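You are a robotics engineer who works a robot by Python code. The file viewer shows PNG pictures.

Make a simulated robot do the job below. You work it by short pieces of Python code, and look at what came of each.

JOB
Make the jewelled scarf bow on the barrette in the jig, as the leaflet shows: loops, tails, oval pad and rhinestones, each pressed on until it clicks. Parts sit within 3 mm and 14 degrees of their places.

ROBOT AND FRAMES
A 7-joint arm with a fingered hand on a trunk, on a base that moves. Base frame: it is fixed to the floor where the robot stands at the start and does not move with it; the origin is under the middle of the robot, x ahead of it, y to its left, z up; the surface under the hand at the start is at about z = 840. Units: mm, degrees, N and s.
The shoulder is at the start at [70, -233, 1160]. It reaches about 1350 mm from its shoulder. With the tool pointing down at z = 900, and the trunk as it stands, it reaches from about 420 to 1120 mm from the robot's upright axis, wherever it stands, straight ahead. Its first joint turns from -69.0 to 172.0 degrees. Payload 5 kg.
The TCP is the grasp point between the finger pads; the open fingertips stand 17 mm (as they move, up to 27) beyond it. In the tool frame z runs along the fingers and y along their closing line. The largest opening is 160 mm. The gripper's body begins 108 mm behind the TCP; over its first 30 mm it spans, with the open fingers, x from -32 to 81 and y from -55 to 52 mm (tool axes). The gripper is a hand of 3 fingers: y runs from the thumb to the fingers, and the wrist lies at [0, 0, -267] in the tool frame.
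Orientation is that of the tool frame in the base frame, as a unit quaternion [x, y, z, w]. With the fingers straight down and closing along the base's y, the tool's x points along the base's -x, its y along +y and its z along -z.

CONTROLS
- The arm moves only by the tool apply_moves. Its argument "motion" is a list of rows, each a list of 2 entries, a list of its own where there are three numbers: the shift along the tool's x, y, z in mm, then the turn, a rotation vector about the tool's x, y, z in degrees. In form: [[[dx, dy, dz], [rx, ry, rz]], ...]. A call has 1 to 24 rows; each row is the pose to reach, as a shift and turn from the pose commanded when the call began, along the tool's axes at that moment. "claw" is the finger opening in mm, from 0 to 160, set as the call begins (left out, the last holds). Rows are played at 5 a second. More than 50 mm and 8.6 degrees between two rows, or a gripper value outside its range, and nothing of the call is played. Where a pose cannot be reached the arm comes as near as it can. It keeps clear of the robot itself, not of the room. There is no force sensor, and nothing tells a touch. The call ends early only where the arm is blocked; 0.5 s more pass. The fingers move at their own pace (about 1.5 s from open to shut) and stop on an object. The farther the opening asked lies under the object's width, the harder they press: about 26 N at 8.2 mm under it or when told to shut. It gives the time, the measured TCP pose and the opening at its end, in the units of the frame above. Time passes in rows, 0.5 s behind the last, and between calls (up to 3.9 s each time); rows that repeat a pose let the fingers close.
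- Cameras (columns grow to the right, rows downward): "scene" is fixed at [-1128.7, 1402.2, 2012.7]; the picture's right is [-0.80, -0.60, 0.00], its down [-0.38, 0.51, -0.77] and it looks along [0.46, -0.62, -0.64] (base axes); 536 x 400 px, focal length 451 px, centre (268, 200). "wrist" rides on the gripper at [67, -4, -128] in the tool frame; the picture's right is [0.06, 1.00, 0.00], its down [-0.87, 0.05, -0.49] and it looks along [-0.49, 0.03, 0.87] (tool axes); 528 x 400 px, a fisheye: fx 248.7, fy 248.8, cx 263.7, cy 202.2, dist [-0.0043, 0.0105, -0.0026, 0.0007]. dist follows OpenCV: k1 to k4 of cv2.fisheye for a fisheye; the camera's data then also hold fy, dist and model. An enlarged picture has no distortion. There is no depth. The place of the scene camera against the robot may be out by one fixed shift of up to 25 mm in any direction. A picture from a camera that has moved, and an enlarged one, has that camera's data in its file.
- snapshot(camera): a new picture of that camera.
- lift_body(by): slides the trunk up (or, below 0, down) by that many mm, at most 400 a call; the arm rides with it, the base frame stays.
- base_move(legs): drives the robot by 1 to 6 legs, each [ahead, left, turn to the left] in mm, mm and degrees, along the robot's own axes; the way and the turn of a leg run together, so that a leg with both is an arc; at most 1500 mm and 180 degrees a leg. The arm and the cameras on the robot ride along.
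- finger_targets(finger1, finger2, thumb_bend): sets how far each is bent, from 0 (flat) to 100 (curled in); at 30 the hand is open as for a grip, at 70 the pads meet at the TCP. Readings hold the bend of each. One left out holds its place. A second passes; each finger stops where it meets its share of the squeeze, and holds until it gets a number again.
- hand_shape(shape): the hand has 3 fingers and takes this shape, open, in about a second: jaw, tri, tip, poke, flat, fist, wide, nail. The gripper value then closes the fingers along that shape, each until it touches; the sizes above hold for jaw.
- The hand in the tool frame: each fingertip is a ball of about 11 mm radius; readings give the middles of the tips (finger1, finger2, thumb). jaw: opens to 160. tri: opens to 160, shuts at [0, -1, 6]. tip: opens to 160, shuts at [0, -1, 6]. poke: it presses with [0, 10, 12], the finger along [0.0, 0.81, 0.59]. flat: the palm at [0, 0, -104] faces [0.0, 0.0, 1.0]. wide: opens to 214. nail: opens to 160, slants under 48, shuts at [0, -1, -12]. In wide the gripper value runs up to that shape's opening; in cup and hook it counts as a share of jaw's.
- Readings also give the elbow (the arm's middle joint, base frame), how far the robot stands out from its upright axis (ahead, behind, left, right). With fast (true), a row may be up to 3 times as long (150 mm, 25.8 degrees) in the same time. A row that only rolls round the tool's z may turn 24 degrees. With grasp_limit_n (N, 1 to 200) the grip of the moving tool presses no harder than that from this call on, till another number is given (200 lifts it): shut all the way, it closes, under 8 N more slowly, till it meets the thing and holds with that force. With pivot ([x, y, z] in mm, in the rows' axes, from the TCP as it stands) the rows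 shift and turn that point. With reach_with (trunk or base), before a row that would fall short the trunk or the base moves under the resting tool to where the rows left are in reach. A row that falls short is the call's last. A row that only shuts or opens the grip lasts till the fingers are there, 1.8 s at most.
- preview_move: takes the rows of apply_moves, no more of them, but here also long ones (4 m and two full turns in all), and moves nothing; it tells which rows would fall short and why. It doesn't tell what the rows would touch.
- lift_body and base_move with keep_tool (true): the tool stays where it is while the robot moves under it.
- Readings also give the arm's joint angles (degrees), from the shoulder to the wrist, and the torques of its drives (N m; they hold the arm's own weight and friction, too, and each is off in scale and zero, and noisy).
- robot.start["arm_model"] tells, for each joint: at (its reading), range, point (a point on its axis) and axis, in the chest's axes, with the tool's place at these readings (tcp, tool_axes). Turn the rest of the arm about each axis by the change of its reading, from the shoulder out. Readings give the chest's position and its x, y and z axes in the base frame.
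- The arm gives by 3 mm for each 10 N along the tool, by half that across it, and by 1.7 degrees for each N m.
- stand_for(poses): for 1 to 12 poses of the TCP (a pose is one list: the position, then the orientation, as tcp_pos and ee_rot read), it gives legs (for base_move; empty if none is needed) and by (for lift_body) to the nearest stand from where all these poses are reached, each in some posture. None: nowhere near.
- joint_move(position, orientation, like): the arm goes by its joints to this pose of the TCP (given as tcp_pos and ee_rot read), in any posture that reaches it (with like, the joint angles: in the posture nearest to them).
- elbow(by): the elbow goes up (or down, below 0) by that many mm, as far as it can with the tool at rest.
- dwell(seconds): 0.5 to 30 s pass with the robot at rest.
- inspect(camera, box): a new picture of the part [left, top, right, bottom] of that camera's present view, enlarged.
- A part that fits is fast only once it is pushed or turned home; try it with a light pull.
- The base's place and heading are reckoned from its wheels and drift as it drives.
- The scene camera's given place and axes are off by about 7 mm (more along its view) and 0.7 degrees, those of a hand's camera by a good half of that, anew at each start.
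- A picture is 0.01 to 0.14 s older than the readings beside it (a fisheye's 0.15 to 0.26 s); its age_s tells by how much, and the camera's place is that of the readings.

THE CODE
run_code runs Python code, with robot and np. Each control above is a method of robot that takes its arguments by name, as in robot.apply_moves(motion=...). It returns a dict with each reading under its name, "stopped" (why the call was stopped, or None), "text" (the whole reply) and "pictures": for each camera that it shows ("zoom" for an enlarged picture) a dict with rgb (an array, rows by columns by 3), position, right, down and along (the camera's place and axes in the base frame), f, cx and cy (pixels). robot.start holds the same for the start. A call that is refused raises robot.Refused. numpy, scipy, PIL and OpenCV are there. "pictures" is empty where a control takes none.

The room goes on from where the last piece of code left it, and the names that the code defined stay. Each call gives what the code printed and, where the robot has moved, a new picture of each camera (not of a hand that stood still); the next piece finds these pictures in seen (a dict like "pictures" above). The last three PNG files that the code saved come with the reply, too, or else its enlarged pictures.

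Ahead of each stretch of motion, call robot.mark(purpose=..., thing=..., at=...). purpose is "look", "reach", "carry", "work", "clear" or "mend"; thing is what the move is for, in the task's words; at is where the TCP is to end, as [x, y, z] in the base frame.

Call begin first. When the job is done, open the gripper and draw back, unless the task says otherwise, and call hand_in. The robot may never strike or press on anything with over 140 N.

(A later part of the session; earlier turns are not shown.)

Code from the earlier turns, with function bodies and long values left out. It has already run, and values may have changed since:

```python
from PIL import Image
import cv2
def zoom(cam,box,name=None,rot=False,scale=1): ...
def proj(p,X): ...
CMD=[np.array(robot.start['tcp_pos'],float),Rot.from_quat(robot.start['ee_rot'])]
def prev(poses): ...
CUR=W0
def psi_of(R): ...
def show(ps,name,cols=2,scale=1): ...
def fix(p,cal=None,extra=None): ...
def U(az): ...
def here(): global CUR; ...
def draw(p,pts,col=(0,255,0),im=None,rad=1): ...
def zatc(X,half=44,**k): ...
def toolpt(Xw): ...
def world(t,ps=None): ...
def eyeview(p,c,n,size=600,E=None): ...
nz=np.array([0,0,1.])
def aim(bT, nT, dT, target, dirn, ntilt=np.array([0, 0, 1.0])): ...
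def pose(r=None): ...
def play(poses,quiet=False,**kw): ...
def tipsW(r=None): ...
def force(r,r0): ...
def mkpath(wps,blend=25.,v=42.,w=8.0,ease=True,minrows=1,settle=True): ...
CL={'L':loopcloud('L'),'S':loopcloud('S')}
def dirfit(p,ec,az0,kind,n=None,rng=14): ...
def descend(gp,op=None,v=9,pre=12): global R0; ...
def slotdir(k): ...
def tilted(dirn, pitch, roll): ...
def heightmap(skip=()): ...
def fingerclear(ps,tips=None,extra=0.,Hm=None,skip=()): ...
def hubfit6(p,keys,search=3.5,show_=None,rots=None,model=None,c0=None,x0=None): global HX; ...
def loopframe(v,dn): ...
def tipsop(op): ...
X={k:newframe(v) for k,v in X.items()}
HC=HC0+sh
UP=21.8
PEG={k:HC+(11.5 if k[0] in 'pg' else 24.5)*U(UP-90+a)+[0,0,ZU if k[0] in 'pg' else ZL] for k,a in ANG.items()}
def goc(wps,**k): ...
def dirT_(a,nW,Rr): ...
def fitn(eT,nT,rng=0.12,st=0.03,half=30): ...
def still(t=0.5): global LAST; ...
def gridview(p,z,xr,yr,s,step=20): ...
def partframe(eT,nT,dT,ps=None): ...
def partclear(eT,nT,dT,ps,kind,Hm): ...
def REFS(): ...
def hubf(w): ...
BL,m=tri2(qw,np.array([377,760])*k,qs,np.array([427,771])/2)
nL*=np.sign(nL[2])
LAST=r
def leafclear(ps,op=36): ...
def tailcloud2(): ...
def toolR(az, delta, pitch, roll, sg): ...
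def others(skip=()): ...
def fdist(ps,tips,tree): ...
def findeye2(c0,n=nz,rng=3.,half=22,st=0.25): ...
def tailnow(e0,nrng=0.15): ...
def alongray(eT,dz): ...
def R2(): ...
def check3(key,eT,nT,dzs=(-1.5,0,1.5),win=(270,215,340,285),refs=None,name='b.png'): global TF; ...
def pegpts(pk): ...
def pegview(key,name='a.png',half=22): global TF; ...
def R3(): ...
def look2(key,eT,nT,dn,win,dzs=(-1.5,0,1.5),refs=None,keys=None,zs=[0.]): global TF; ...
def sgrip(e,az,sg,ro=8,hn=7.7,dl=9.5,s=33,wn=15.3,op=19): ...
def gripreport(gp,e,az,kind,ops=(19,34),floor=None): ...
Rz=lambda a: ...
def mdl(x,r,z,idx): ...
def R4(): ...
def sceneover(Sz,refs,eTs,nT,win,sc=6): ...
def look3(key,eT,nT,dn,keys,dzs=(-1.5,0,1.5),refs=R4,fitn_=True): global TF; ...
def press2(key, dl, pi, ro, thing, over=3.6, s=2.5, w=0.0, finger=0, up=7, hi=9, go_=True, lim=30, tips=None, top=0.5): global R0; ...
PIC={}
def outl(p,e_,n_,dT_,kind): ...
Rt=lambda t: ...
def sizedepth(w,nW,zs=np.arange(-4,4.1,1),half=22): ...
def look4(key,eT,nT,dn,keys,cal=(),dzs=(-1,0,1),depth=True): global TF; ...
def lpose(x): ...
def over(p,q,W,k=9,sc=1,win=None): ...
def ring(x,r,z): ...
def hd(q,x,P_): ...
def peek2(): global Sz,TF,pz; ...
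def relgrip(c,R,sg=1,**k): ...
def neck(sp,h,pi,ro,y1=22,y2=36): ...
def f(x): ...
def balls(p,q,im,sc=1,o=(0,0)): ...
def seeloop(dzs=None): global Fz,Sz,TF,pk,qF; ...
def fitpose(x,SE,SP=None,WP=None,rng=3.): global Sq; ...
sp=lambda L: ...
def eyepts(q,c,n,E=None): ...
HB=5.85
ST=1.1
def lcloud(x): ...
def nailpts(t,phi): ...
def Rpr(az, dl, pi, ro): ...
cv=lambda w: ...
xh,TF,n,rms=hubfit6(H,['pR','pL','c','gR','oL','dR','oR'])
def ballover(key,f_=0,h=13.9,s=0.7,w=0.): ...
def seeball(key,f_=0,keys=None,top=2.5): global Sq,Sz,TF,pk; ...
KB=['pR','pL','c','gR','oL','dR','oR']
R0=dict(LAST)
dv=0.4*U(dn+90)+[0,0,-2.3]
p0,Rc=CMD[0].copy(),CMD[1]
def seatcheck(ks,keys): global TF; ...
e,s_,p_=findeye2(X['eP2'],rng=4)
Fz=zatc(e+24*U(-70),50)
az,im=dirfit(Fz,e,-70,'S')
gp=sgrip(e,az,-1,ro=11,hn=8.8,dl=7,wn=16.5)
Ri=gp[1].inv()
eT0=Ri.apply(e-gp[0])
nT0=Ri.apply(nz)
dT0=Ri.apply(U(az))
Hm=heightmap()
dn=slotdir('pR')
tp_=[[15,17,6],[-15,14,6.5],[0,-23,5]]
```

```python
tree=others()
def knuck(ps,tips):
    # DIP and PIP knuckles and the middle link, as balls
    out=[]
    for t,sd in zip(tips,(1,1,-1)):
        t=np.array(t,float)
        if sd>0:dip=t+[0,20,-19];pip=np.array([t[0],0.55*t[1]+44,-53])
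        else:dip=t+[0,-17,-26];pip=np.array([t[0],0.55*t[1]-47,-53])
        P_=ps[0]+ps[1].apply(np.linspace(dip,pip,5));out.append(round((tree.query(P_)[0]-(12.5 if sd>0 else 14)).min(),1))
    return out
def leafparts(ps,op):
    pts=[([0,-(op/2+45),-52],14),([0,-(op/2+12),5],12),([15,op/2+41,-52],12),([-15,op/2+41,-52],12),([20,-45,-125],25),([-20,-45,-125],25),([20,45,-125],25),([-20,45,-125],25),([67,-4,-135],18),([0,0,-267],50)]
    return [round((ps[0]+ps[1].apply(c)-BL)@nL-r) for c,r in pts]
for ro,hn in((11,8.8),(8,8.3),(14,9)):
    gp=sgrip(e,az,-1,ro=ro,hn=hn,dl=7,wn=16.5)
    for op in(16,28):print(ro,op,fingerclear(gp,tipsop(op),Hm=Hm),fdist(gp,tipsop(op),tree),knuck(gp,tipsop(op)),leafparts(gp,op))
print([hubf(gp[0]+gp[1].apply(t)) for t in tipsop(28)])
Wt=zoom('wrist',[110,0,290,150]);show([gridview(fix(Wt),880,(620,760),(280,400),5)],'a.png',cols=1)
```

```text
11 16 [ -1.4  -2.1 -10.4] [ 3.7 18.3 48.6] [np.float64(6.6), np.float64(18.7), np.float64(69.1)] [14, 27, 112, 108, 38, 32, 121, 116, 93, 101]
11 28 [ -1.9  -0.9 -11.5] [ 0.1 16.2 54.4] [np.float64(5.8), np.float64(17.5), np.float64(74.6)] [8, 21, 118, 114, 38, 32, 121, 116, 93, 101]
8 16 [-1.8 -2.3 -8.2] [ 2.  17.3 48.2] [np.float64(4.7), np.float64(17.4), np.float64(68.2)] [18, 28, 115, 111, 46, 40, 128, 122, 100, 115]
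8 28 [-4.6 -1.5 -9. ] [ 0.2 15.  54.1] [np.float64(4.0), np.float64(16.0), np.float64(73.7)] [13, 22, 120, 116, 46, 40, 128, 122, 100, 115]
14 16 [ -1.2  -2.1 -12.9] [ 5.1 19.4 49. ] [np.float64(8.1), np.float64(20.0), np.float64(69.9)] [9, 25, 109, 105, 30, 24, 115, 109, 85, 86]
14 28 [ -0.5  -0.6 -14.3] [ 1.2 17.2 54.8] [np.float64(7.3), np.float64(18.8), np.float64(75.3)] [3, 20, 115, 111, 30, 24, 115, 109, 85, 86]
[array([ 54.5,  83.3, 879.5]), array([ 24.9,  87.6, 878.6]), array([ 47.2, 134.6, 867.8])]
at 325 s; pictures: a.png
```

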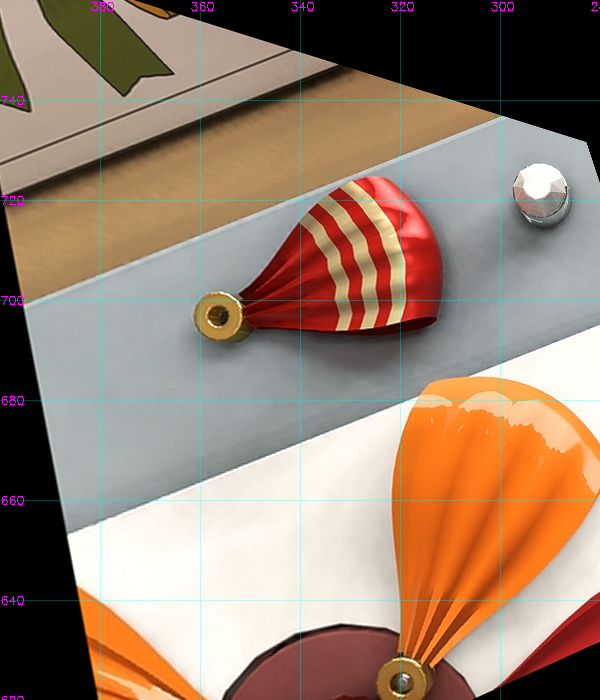

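```python
gp=sgrip(e,az,-1,ro=11.5,hn=9.0,dl=7,wn=16.2);print(fdist(gp,tipsop(23),tree),[fdist((gp[0]+[0,0,z],gp[1]),tipsop(23),tree)[0] for z in(3,6,9,12,16)])
hv=(gp[0]+[0,0,24],gp[1]);p0,Rc=pose();e_=p0-CMD[0];dR=Rc.inv()*CMD[1];cv=lambda w:[(a-e_,b*dR) for a,b in w]
rows=mkpath(cv([(hv[0]+[-4,0,24],hv[1]),hv]),v=22,w=6,blend=18);rows+=[(rows[-1][0]+[0,0,-0.01*i],rows[-1][1]) for i in(1,2)]
cl=[fdist((a+e_,b),tipsop(57 if i<3 else 23),tree).min() for i,(a,b) in enumerate(rows)];lc=[leafclear(r,57 if i<3 else 23) for i,r in enumerate(rows)];print(cl,lc);pv=prev(rows)['text'];print(pv)
if 'every row' in pv and min(cl)>5 and min(lc)>8:
    robot.mark(purpose='reach',thing='small plaid loop',at=[float(v) for v in gp[0]])
    play(rows,claw=23,grasp_limit_n=4)
    e,s_,p_=findeye2(e,rng=3);Fz=zatc(e+24*U(az),60);az,im=dirfit(Fz,e,az,'S');print(e,s_,az)
    H=zatc(HC+[0,0,880],52)
    show([im,over(Fz,fix(Fz),e-[0,0,6]+Rz(az).apply(CL['S'])),zoom('scene',[92,118,122,148])],'a.png',cols=3)
```

```text
[ 2.3 17.3 52.4] [np.float64(3.9), np.float64(5.7), np.float64(7.8), np.float64(9.7), np.float64(12.2)]
[np.float64(22.7), np.float64(27.7), np.float64(35.2), np.float64(30.9), np.float64(29.0), np.float64(20.0), np.float64(17.5), np.float64(17.4), np.float64(17.4), np.float64(17.4)] [np.float64(82.8), np.float64(67.1), np.float64(51.3), np.float64(51.1), np.float64(33.5), np.float64(23.8), np.float64(20.7), np.float64(20.6), np.float64(20.6), np.float64(20.6)]
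every row is in reach
fingertips at the last pose, as now bent (base frame): [[685.0, 313.0, 905.0], [679.0, 343.0, 904.0], [759.0, 345.0, 890.0]]
t 326.6 tcp [720.9 337.  903. ] psi -77.1 err [-0.6  2.4  0.5] rot err [ 0.34 -0.17 -0.09] w 24.1 stop None
  tips [[15.2, 22.5, 5.8], [-15.2, 22.2, 5.8], [0.4, -24.2, 4.9]] bend [64.0, 64.0, 64.0]
  q [119.4, 5.8, -127.1, 84.5, -61.7, 42.8, -5.0] tq [51.89, 4.81, 13.23, -9.33, -0.26, 0.53, 0.15]
[700.63997737 366.94198048 863.1391957 ] 18.30707 -71.0
at 327 s; pictures: scene, wrist, a.png
```

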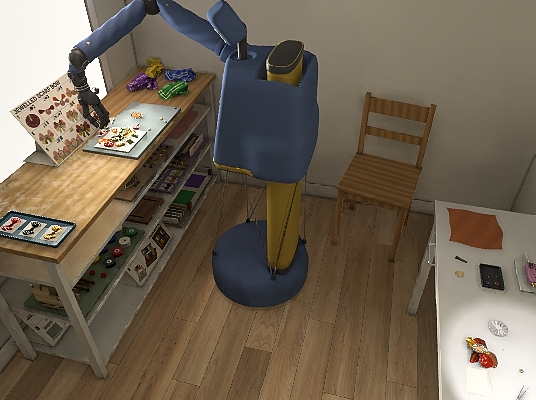

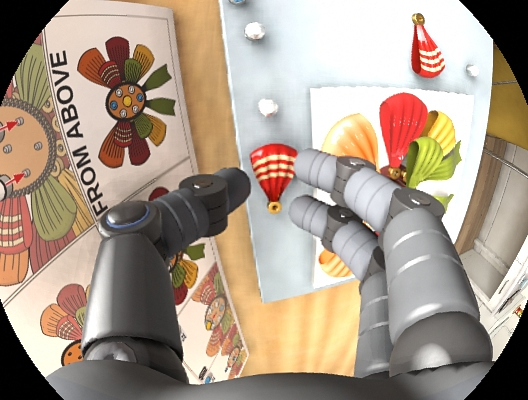

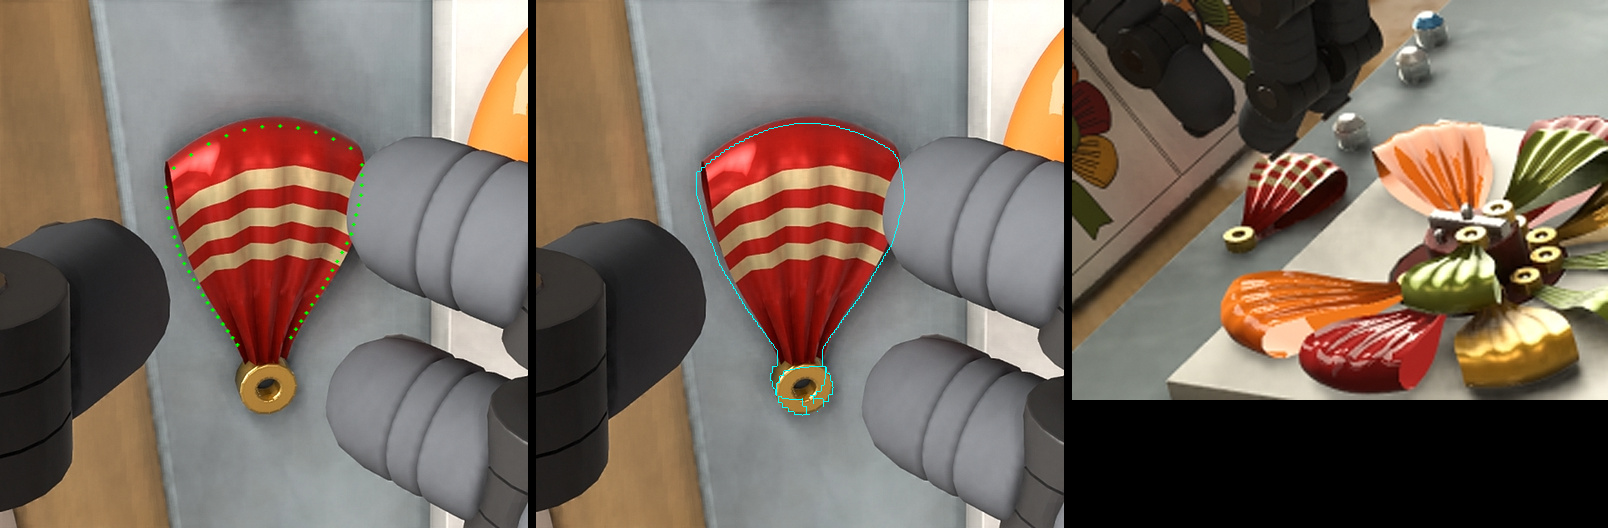

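```python
PIC['above']=zoom('wrist',[70,35,190,170]);PIC['wfar']=zoom('wrist',[225,0,300,125]);PIC['P1']=zoom('wrist',[395,5,485,95])
gp=sgrip(e,az,-1,ro=11.5,hn=9.0,dl=7,wn=16.2,s=33.5);print(fdist(gp,tipsop(23),tree))
descend(gp,v=7,pre=4)
e1,s1,p_=findeye2(e,rng=3);print(e1,s1,[loopframe(t-e1+[0,0,6],az).round(1).tolist() for t in tipsW()])
show([zoom('wrist',[200,110,370,280]),zoom('scene',[100,122,120,142]),PIC['above']],'a.png',cols=3)
```

```text
[ 2.5 17.2 52.5]
t 328.1 tcp [719.8 335.6 882.4] psi -78.0 err [-1.   2.4  3.4] rot err [-0.28  0.06  0.05] w 24.7 stop None
  tips [[14.7, 23.1, 6.7], [-15.2, 22.2, 5.8], [0.4, -24.2, 4.9]] bend [64.0, 64.0, 64.0]
  q [117.6, 5.7, -127.3, 83.8, -61.6, 42.4, -4.4] tq [47.58, 3.59, 10.53, -7.52, 0.1, -0.29, -0.07]
  force [-1.5 -0.5  7.4] pose [719.9 336.4 882.2] aim [720.8 335.6 880. ]
[698.32747737 368.50448048 863.1391957 ] 17.576859 [[49.1, -15.7, 23.7], [19.6, -11.0, 23.6], [40.7, 32.3, 15.2]]
at 328 s; pictures: scene, wrist, a.png
```

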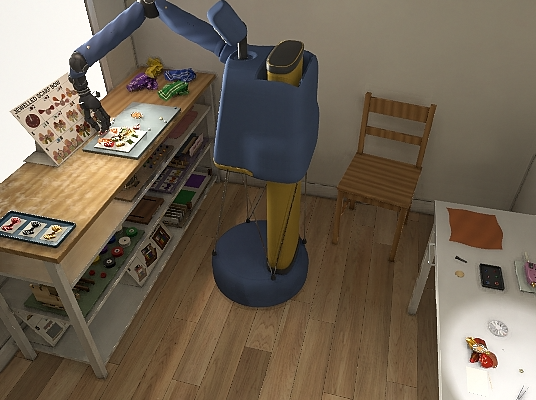

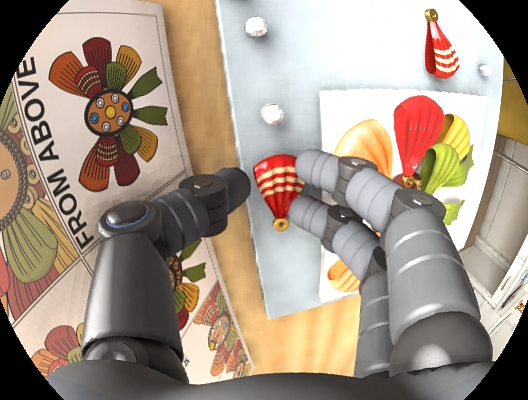

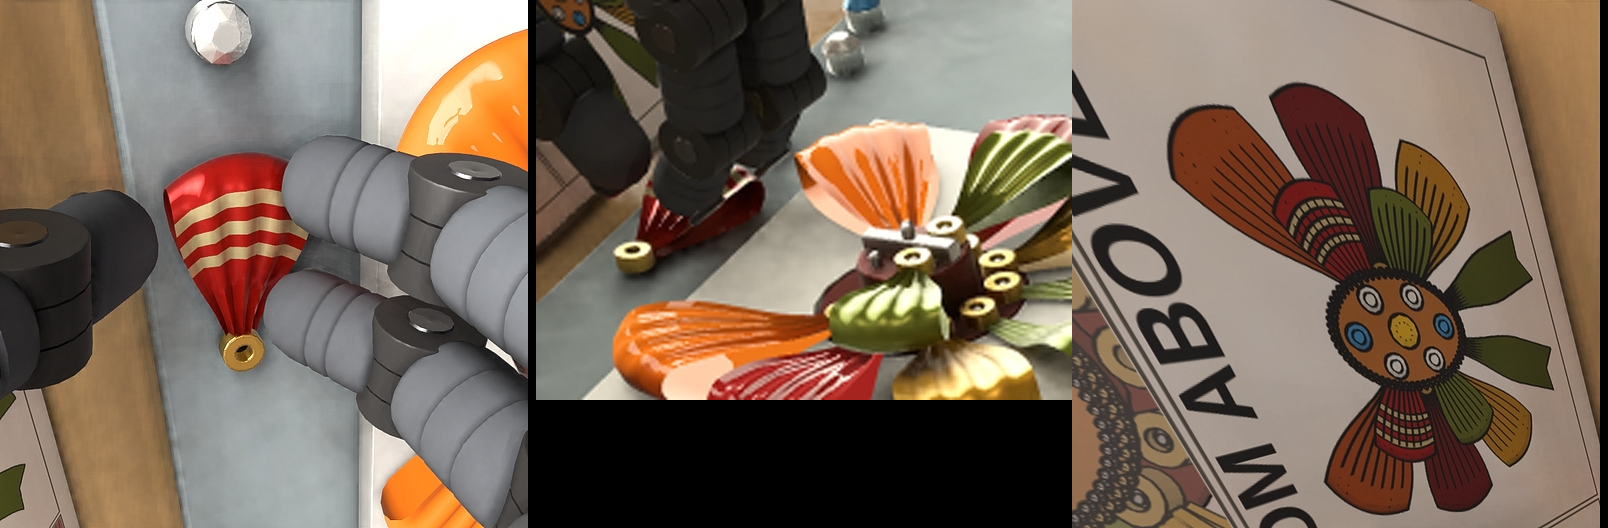

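```python
p0,Rc=CMD[0].copy(),CMD[1]
play([(p0+[0,0,z],Rc) for z in(1.0,1.7)],quiet=True)
r=play([(CMD[0]+[0,0,-0.002*i],CMD[1]) for i in range(1,5)],claw=0,grasp_limit_n=4);print(force(LAST,R0))
e2,s1,p_=findeye2(e1+3*U(az+90),rng=8,half=30);print(e2,s1);Rr=pose()[1]
eT,nT,sc,iv=fitn(toolpt(e2),Rr.inv().apply(nz),rng=0.09,half=22);Fz=zatc(world(eT)+24*U(az),50);a,im=dirfit(Fz,world(eT),az,'S',n=Rr.apply(nT));dT=dirT_(a,Rr.apply(nT),Rr)
b0,Rl=partframe(eT,nT,dT);print(eT,nT,a,[np.round(Rl.inv().apply(t-b0),1).tolist() for t in tipsW()])
show([iv,outl(Fz,eT,nT,dT,'S'),zoom('scene',[100,122,120,142])],'a.png',cols=3)
```

```text
t 330.8 tcp [720.4 335.7 885.6] psi -78.2 err [-0.4  2.5  4.9] rot err [-0.7   0.08  0.21] w 5.4 stop None
  tips [[15.5, 20.0, 9.0], [-14.7, 7.5, 7.0], [0.2, -19.5, 5.3]] bend [65.0, 71.0, 67.0]
  q [117.7, 5.6, -127.3, 83.5, -61.7, 43.0, -4.6] tq [45.37, 4.76, 7.29, -10.44, -0.18, -1.73, 0.1]
[-6.2  1.7 11.5]
[701.0390331  369.98118495 863.1391957 ] 9.425533
[-38.76763332   6.98066532  22.71800084] [-0.03139835  0.21419274 -0.97628665] -79.875 [[55.0, -8.1, 20.5], [24.4, 3.6, 20.7], [38.4, 30.8, 16.1]]
at 331 s; pictures: scene, wrist, a.png
```

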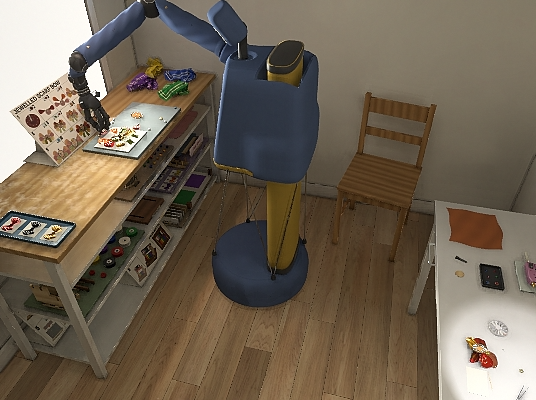

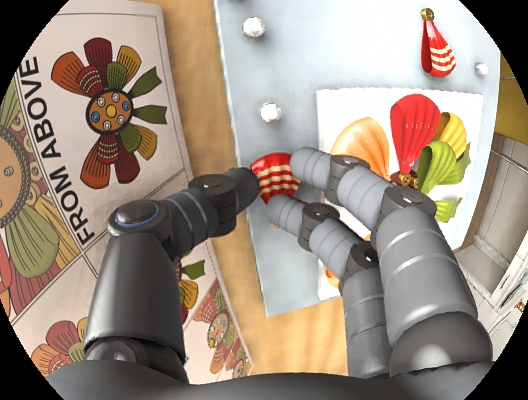

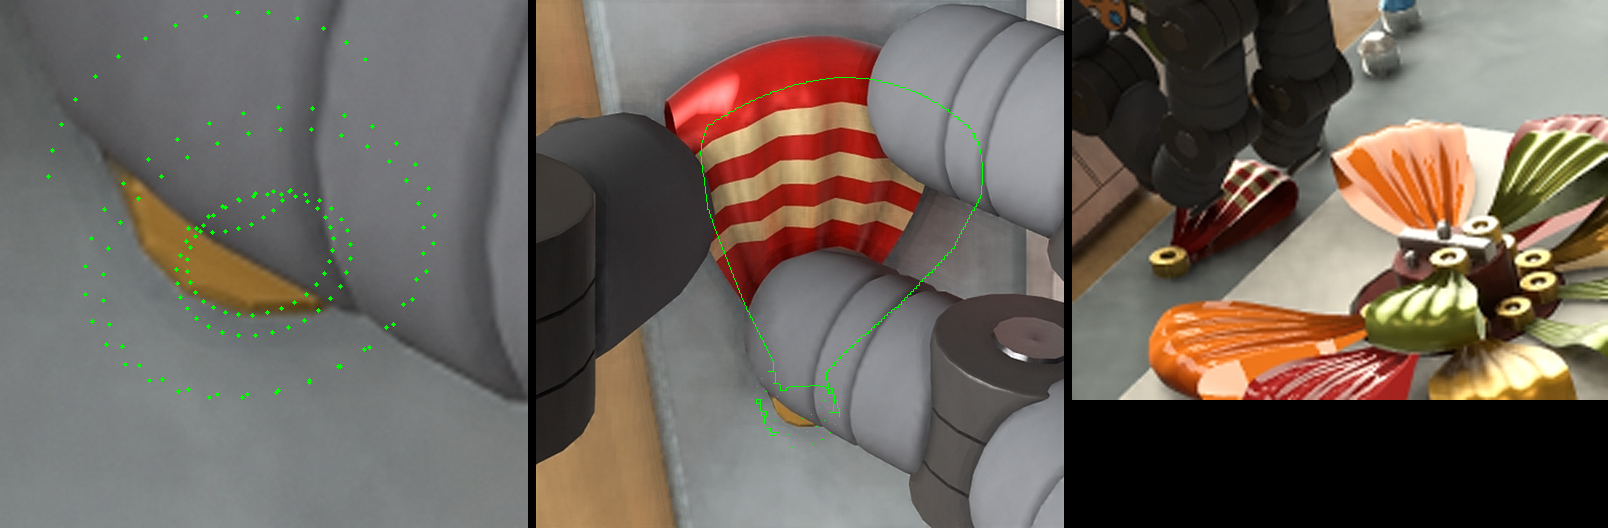

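```python
p0,Rc=CMD[0].copy(),CMD[1];Lf=U(UP+90)
robot.mark(purpose='mend',thing='small plaid loop',at=[float(v) for v in pose()[0]+30*Lf])
play([(p0+[0,0,z]+d*Lf,Rc) for z,d in((1.8,0),(3.2,0),(3.6,1.5),(3.6,6),(3.6,13),(3.6,20),(3.6,26),(3.6,29.5),(3.6,30),(3.6,30.01))]);print(force(LAST,R0))
show([zoom('wrist',[200,110,370,280]),zoom('scene',[100,124,120,144])],'a.png')
```

```text
t 333.3 tcp [709.4 361.5 885.3] psi -78.0 err [-0.3  0.5  1. ] rot err [-0.03  0.    0.04] w 0.0 stop None
  tips [[15.0, 7.4, 5.9], [-14.9, 5.9, 6.0], [0.0, -10.3, 5.3]] bend [71.0, 71.0, 70.0]
  q [117.1, 3.5, -126.0, 82.1, -62.1, 42.6, -3.4] tq [51.09, 4.68, 11.85, -8.89, -0.26, 0.27, -0.16]
[-0.6  0.3  1.8]
at 333 s; pictures: scene, wrist, a.png
```

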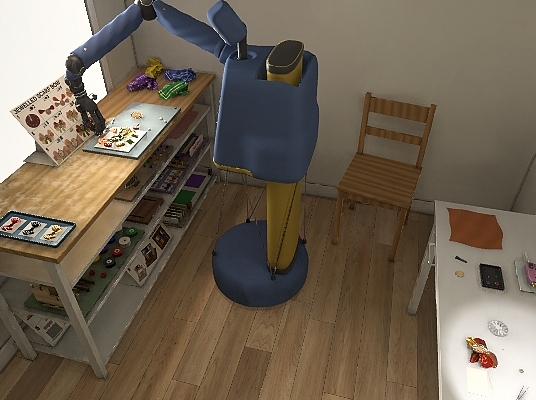

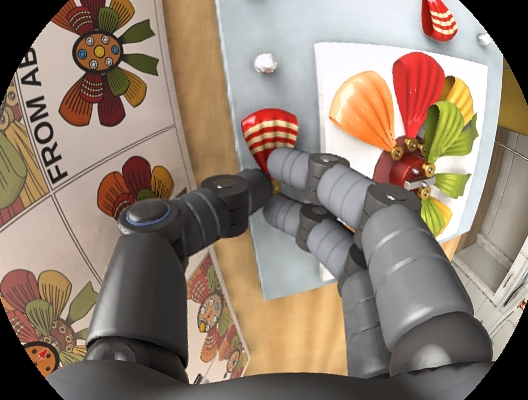

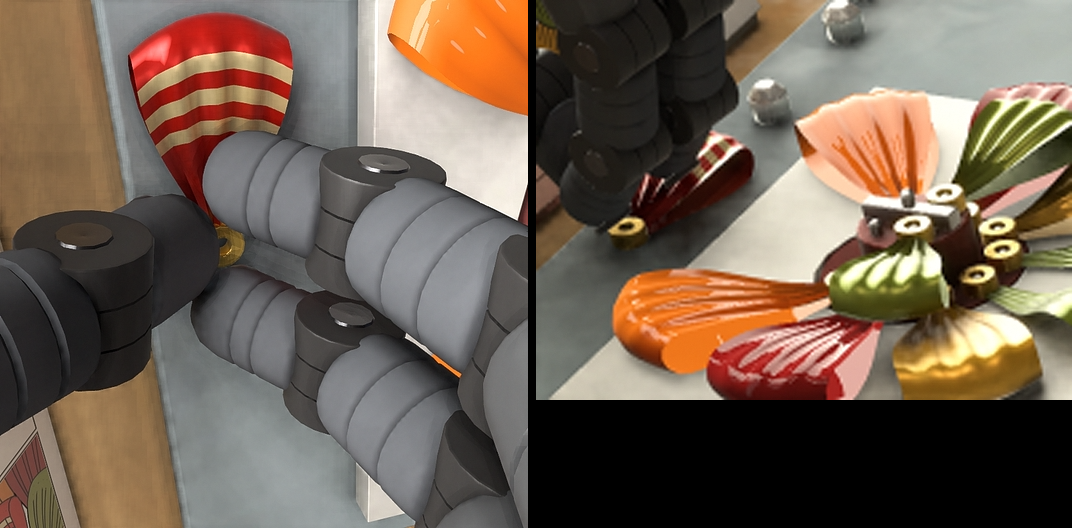

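```python
Sz2=zoom('scene',[102,129,114,141]);Sz=zoom('scene',[110,127,126,143]);Fz=zatc(e+28*U(az),56);qF=fix(Fz)
off=np.array((280.8,176.7))-proj(Sz,PEG['gR']+[0,0,ST])[0];Sq2=dict(Sz2);k=Sz2['f']/Sz['f'];Sq2['cx']=Sz2['cx']+off[0]*k;Sq2['cy']=Sz2['cy']+off[1]*k
e3,s1,p_=findeye2(e,rng=7,half=30);print(e3,s1,proj(Sq2,e3))
W=e3-[0,0,6]+Rz(az).apply(CL['S'])
show([Fz,over(Fz,qF,W),PIC['P1'],(255*(Sz2['rgb']/255.)**.7).astype(np.uint8),over(Sz2,Sq2,W,5)],'a.png',cols=3)
```

```text
[700.70247737 370.00448048 863.1391957 ] 12.876244 [[126.16322291 207.50029235]]
at 333 s; pictures: a.png
```

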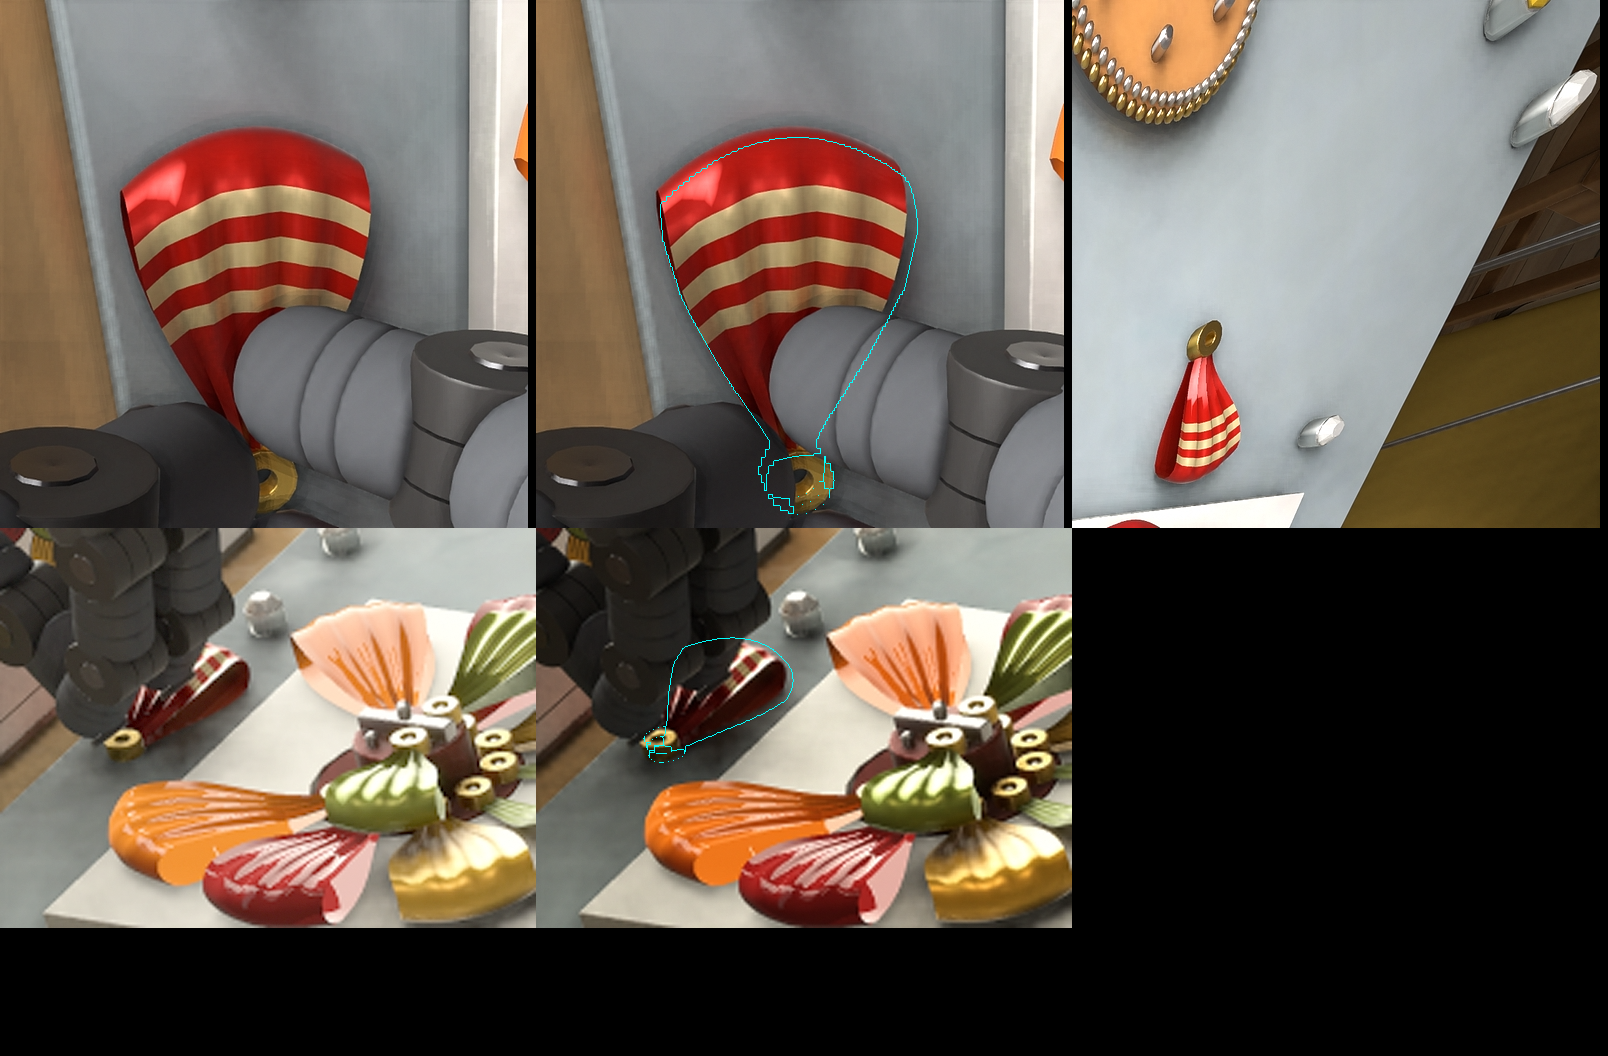

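```python
def sgrip2(e,az,sg,ro,zo,pi=3,dl=7,so=48.5,wo=17.2,op=25):
    # outer fingertip's centre at (so, wo, zo) in the loop's frame, hand open by op
    R=toolR(az,dl,pi,sg*ro,sg);t=np.array(tipsop(op)[1 if sg>0 else 0],float)
    return (e-[0,0,6]+so*U(az)+sg*wo*U(az+90)+[0,0,zo]-R.apply(t),R)
az=-70.;e=np.array([700.6,368.5,863.15]);gp=sgrip2(e,az,-1,10,23.9);gripreport(gp,e,az,'S',(16,25));print(fdist(gp,tipsop(25),tree),leafclear(gp,25),np.round(gp[0],1))
p0,Rc=CMD[0].copy(),CMD[1]
robot.mark(purpose='mend',thing='small plaid loop',at=[float(v) for v in gp[0]])
play([(p0+[0,0,z],Rc) for z in(4,10)],quiet=True)
goc([(gp[0]+[0,0,16]+10*Lf,gp[1]),(gp[0]+[0,0,8],gp[1])],claw=25,v=10,w=4,blend=6);still()
e,s_,p_=findeye2(e,rng=4);w,_=sizedepth(e,nz);Fz=zatc(e+24*U(az),60);az,im=dirfit(Fz,e,az,'S');print(e,s_,az,w)
show([over(Fz,fix(Fz),e-[0,0,6]+Rz(az).apply(CL['S'])),zoom('scene',[100,124,120,144])],'a.png')
```

```text
op 16
    ([49.1, -12.8, 23.2], 'ball', 0.1, 'nail', np.float64(0.8), 'floor', np.float64(10.5))
    ([19.4, -9.3, 21.0], 'ball', 1.0, 'nail', np.float64(0.4), 'floor', np.float64(8.3))
    ([39.1, 27.2, 16.6], 'ball', -0.4, 'nail', np.float64(17.3), 'floor', np.float64(7.0))
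op 25
    ([48.5, -17.2, 23.9], 'ball', 2.0, 'nail', np.float64(3.4), 'floor', np.float64(11.2))
    ([18.8, -13.7, 21.7], 'ball', 2.1, 'nail', np.float64(4.5), 'floor', np.float64(9.0))
    ([39.6, 31.6, 15.8], 'ball', 3.7, 'nail', np.float64(21.8), 'floor', np.float64(12.2))
[ 3.2 17.9 54.5] 10.3 [721.1 337.3 882. ]
t 335.8 tcp [720.8 338.2 891.8] psi -76.6 err [-0.2  3.2  1.1] rot err [-0.05 -0.24 -0.1 ] w 25.3 stop None
  tips [[14.4, 22.9, 6.1], [-15.3, 23.1, 6.4], [0.2, -24.1, 5.6]] bend [64.0, 64.0, 63.0]
  q [119.2, 3.9, -128.3, 84.4, -62.1, 41.3, -4.8] tq [51.65, 5.07, 11.5, -10.26, -0.53, 0.35, 0.22]
[700.0375 367.9375 863.15  ] 18.152225 -70.25 [700.21076732 367.73831995 863.58180498]
at 336 s; pictures: scene, wrist, a.png
```

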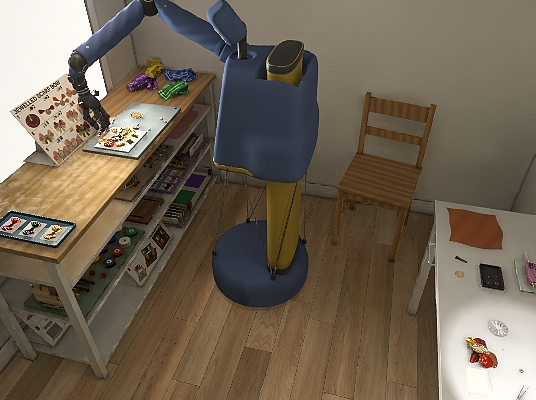

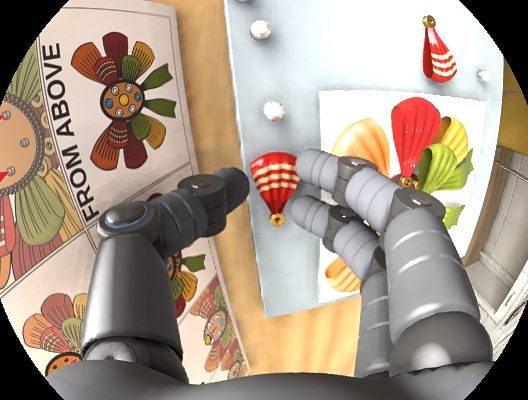

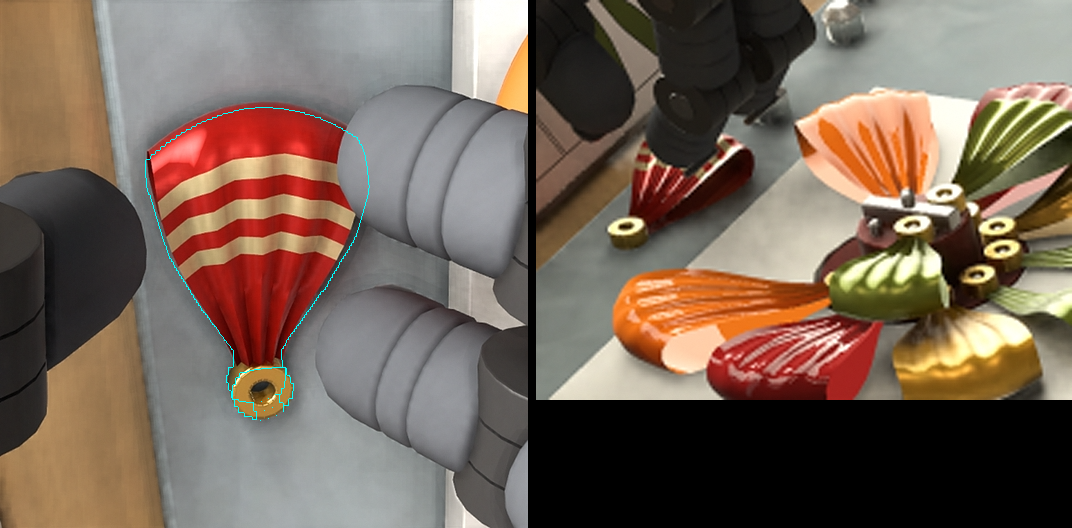

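```python
here();print(LAST['text']);print(e,az,CMD[0],pose()[0])
gp=sgrip2(e,az,-1,10,23.9);print(gp[0],psi_of(gp[1]));gripreport(gp,e,az,'S',ops=(25,15,8,0))
Fz=zatc(e+25*U(az),78)
show([CUR,Fz],'a.png');Image.fromarray(robot.snapshot(camera='scene')['pictures']['scene']['rgb']).resize((1072,800),Image.LANCZOS).save('b.png')
```

```text
time: 336.3
tcp_pos: [720.9, 338.1, 891.4]
ee_rot: [0.78, -0.619, -0.026, 0.085]
gripper_width: 25.3
shape: tip
bend: [64.0, 64.0, 63.0]
fingertips: [[14.4, 22.9, 6.1], [-15.3, 23.1, 6.4], [0.1, -25.3, 4.9]]
joint angles: [119.2, 3.9, -128.3, 84.4, -62.1, 41.3, -4.8]
joint torques: [52.74, 4.59, 12.61, -9.57, -0.62, 0.26, 0.19]
elbow: [618.8, -15.0, 1414.4]
trunk travel left (down, up): [-549.0, 391.0]
robot x, y, heading: [-4.1, 0.6, 21.4]
stands out: [900.0, 280.0, 280.0, 335.0]
chest position: [6.5, 0.4, 1159.0]
chest axes: [[0.9304, 0.3665, -0.0052], [-0.3665, 0.9304, 0.0016], [0.0054, 0.0004, 1.0]]
[700.0375 367.9375 863.15  ] -70.25 [721.04953812 335.02774178 890.7417493 ] [719.74994252 337.05373127 890.33175409]
[720.35692491 336.66847087 881.96928082] -76.90276339858508
op 25
    ([48.5, -17.2, 23.9], 'ball', 2.0, 'nail', np.float64(3.4), 'floor', np.float64(11.2))
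    ([18.8, -13.7, 21.7], 'ball', 2.1, 'nail', np.float64(4.5), 'floor', np.float64(9.0))
    ([39.6, 31.6, 15.8], 'ball', 3.7, 'nail', np.float64(21.8), 'floor', np.float64(10.5))
op 15
    ([49.1, -12.3, 23.1], 'ball', -0.1, 'nail', np.float64(1.0), 'floor', np.float64(10.4))
    ([19.4, -8.8, 20.9], 'ball', 0.9, 'nail', np.float64(0.4), 'floor', np.float64(8.2))
    ([39.0, 26.8, 16.7], 'ball', -0.8, 'nail', np.float64(16.8), 'floor', np.float64(6.2))
op 8
    ([49.6, -8.9, 22.5], 'ball', -1.3, 'nail', np.float64(0.4), 'floor', np.float64(9.8))
    ([19.8, -5.4, 20.3], 'ball', 0.1, 'nail', np.float64(0.3), 'floor', np.float64(7.6))
    ([38.6, 23.3, 17.2], 'ball', -3.6, 'nail', np.float64(13.4), 'floor', np.float64(5.7))
op 0
    ([50.1, -5.0, 21.8], 'ball', -2.3, 'nail', np.float64(0.2), 'floor', np.float64(9.1))
    ([20.4, -1.5, 19.7], 'ball', -0.8, 'nail', np.float64(0.3), 'floor', np.float64(7.0))
    ([38.1, 19.4, 17.9], 'ball', -5.8, 'nail', np.float64(9.5), 'floor', np.float64(6.2))
at 336 s; pictures: a.png, b.png
```

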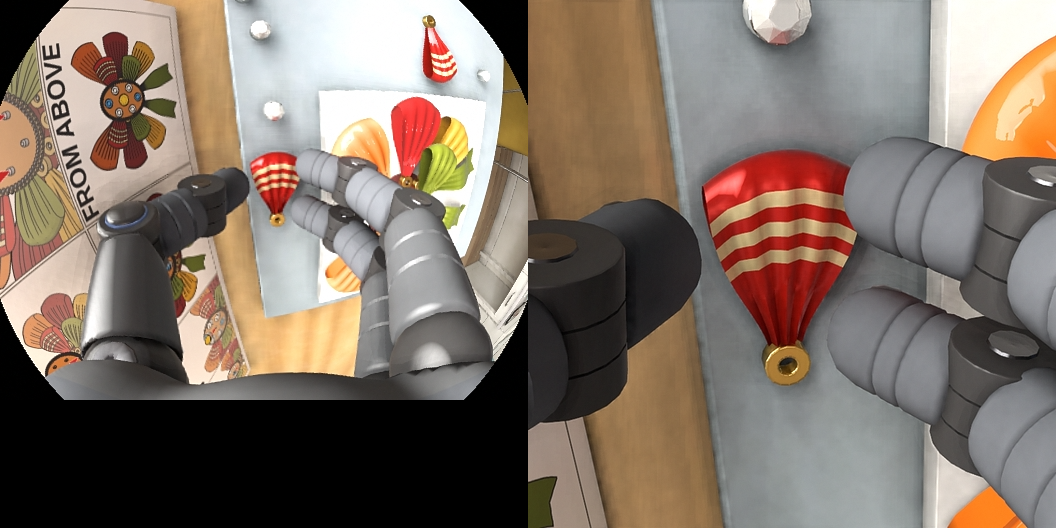

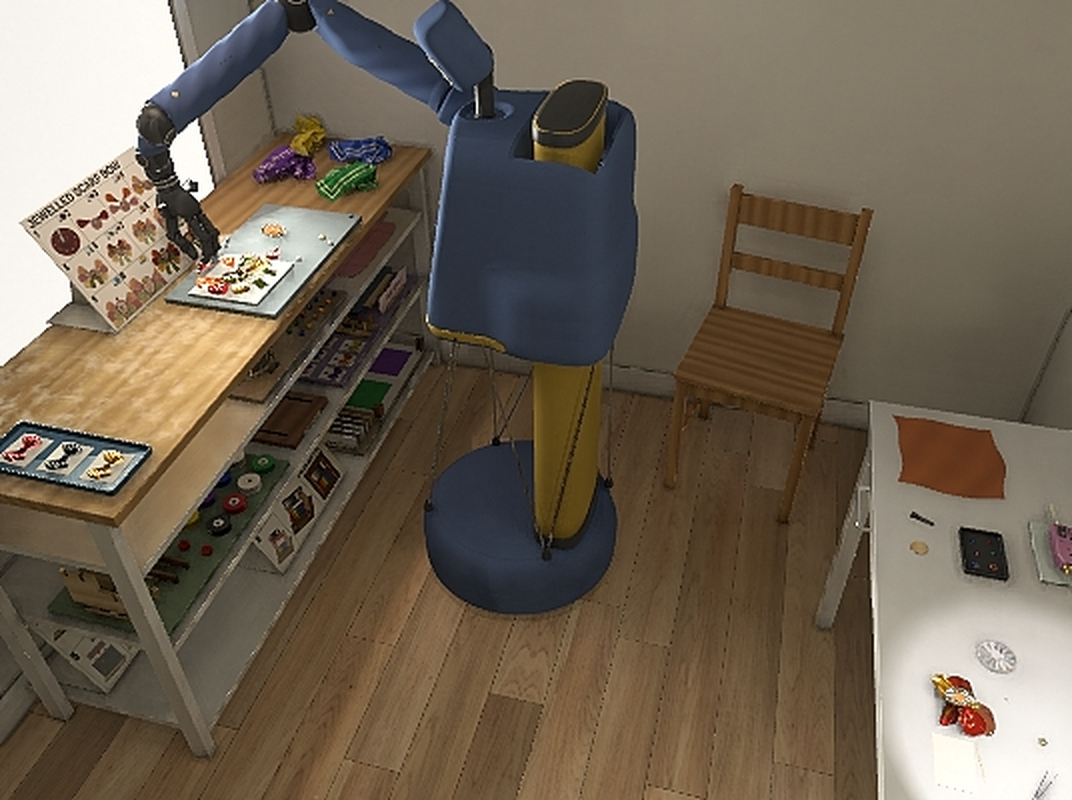

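```python
here();p_,R_=pose();print(p_,CMD[0])
c0,s_,pz=findeye2(e,nz,rng=3);print(c0,s_)
Fz=zatc(c0+22*U(az),70);a2,im=dirfit(Fz,c0,az,'S');print(a2)
gp=sgrip2(c0,a2,-1,10,23.9);print(gp[0],gp[0]-p_,np.degrees((gp[1]*R_.inv()).as_rotvec()))
print([loopframe(t-c0+[0,0,6],a2) for t in tipsW()])
show([im,balls(Fz,fix(Fz),Fz['rgb'].copy())],'a.png')
```

```text
[719.74994252 337.05373127 890.33175409] [721.04953812 335.02774178 890.7417493 ]
[700.0375 367.9375 863.15  ] 18.116154
-70.5
[720.22029504 336.5801086  881.96928082] [ 0.47035252 -0.47362267 -8.36247327] [-0.34309903 -0.17185609 -0.8283382 ]
[array([ 47.74, -16.68,  31.96]), array([ 18.25, -13.92,  29.75]), array([38.83, 32.2 , 24.13])]
at 336 s; pictures: a.png
```

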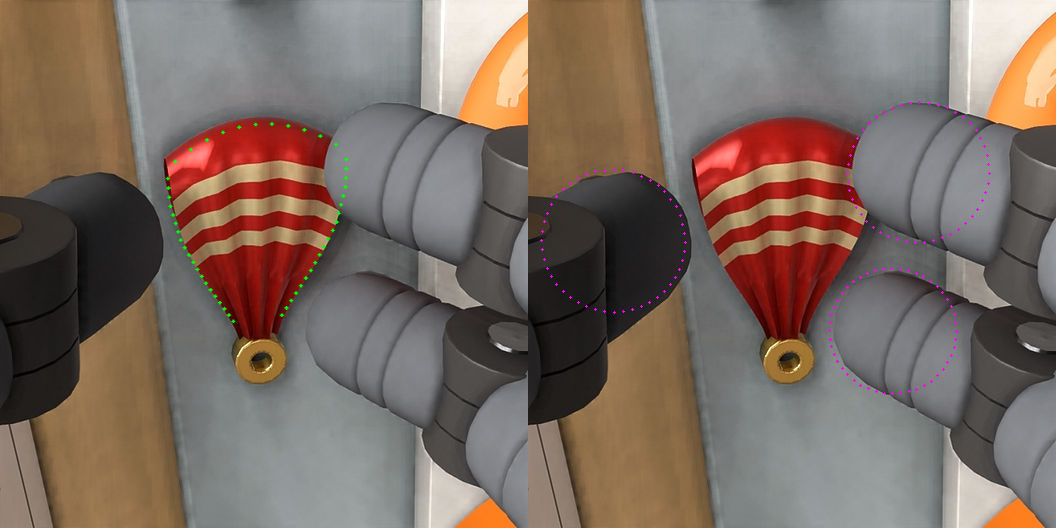

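```python
robot.mark(purpose='reach',thing='small plaid loop',at=[float(v) for v in gp[0]])
R0=dict(LAST)
p0,Rc=CMD[0].copy(),CMD[1];dv=np.array([0.47,-0.47,881.3-CMD[0][2]])
rows=[(p0+np.r_[dv[:2]*min(1,2*t),dv[2]*t],Rc) for t in (0.35,0.7,0.92,1.0)]+[(p0+dv-[0,0,0.002*i],Rc) for i in (1,2)]
play(rows);print('force',force(LAST,R0),pose()[0])
print([loopframe(t-c0+[0,0,6],a2) for t in tipsW()])
A=zatc(c0+25*U(az),70)
r=play([(CMD[0]-[0,0,0.001],Rc)],claw=0,grasp_limit_n=4);still(0.8)
print('force',force(LAST,R0),pose()[0],LAST['gripper_width'],LAST['fingertips'],LAST['bend'])
print([loopframe(t-c0+[0,0,6],a2) for t in tipsW()])
B=zatc(c0+25*U(az),70)
show([A,B],'a.png')
```

```text
t 337.6 tcp [721.1 336.6 880.4] psi -76.6 err [-0.4  2.  -0.9] rot err [-0.05 -0.24 -0.1 ] w 25.3 stop None
  tips [[14.4, 22.9, 6.1], [-15.3, 23.1, 6.4], [0.1, -25.3, 4.9]] bend [64.0, 64.0, 63.0]
  q [118.5, 4.0, -128.4, 84.5, -61.8, 40.6, -4.7] tq [52.41, 5.79, 12.98, -9.44, -0.54, 0.36, 0.18]
force [ 0.2 -0.1  0. ] [720.91597223 336.82635504 880.63259912]
[array([ 48.3 , -15.68,  22.28]), array([ 18.81, -12.86,  20.02]), array([39.49, 33.21, 14.44])]
t 338.5 tcp [721.  336.6 880.9] psi -76.6 err [-0.5  2.  -0.4] rot err [-0.05 -0.24 -0.1 ] w 16.6 stop None
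  tips [[15.2, 18.7, 7.1], [-15.0, 16.6, 7.5], [0.0, -23.1, 4.2]] bend [66.0, 67.0, 65.0]
  q [118.6, 4.0, -128.4, 84.5, -61.8, 40.7, -4.7] tq [50.94, 4.96, 12.2, -10.06, -0.45, 0.29, 0.02]
force [ 0.9 -0.8  1.8] [721.06345582 336.7861307  881.00283111] 16.6 [[15.2, 18.7, 7.1], [-14.5, 16.4, 5.7], [0.0, -22.3, 5.3]] [66.0, 67.0, 65.0]
[array([ 49.7 , -11.69,  21.02]), array([20.42, -6.14, 20.  ]), array([39.16, 30.34, 14.92])]
at 339 s; pictures: scene, wrist, a.png
```

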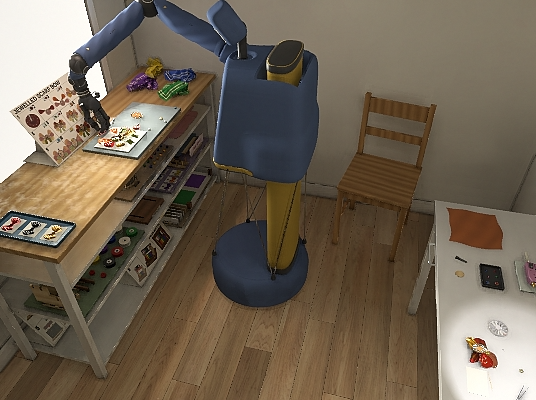

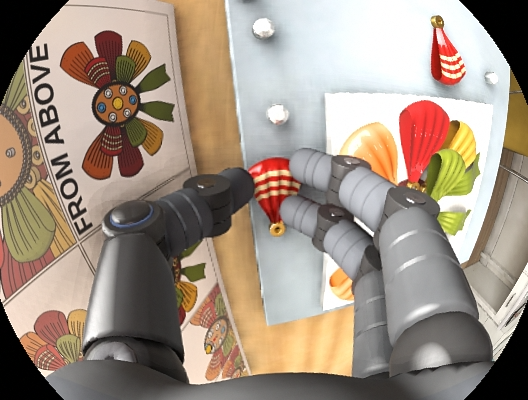

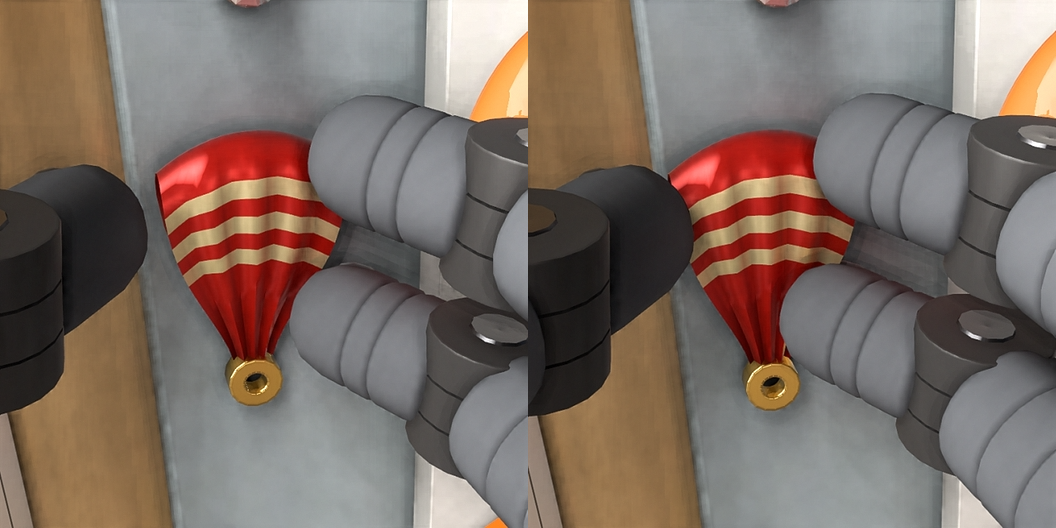

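```python
robot.mark(purpose='carry',thing='small plaid loop',at=[float(v) for v in TF(PEG['pR'])+[18,-25,25]])
eA,sA,_=findeye2(c0,nz,rng=4);eTA=toolpt(eA);print('before',eA,sA,eTA)
p0,Rc=CMD[0].copy(),CMD[1]
rows=[(p0+[0,0,z],Rc) for z in (0.5,1,1.5,2.2,3.5,6,10,13,14,14.002,14.004)]
play(rows);print('force',force(LAST,R0),LAST['gripper_width'])
B=zatc(world(eTA)+25*U(az),70)
show([B,draw(B,[world(eTA)],rad=3)],'a.png')
```

```text
before [702.6625 370.3125 863.15  ] 17.571003 [-38.03437394   7.31335938  16.77013315]
t 341.6 tcp [721.6 337.3 894.9] psi -76.6 err [ 0.1  2.7 -0.4] rot err [-0.05 -0.24 -0.1 ] w 15.9 stop None
  tips [[15.2, 18.7, 7.1], [-14.5, 16.4, 5.7], [-0.1, -20.9, 5.1]] bend [65.0, 67.0, 65.0]
  q [119.4, 4.0, -128.1, 84.4, -62.5, 41.5, -5.1] tq [50.54, 4.79, 13.13, -10.65, -0.39, 0.35, -0.01]
force [-0.1 -0.7  1.8] 15.9
at 342 s; pictures: scene, wrist, a.png
```

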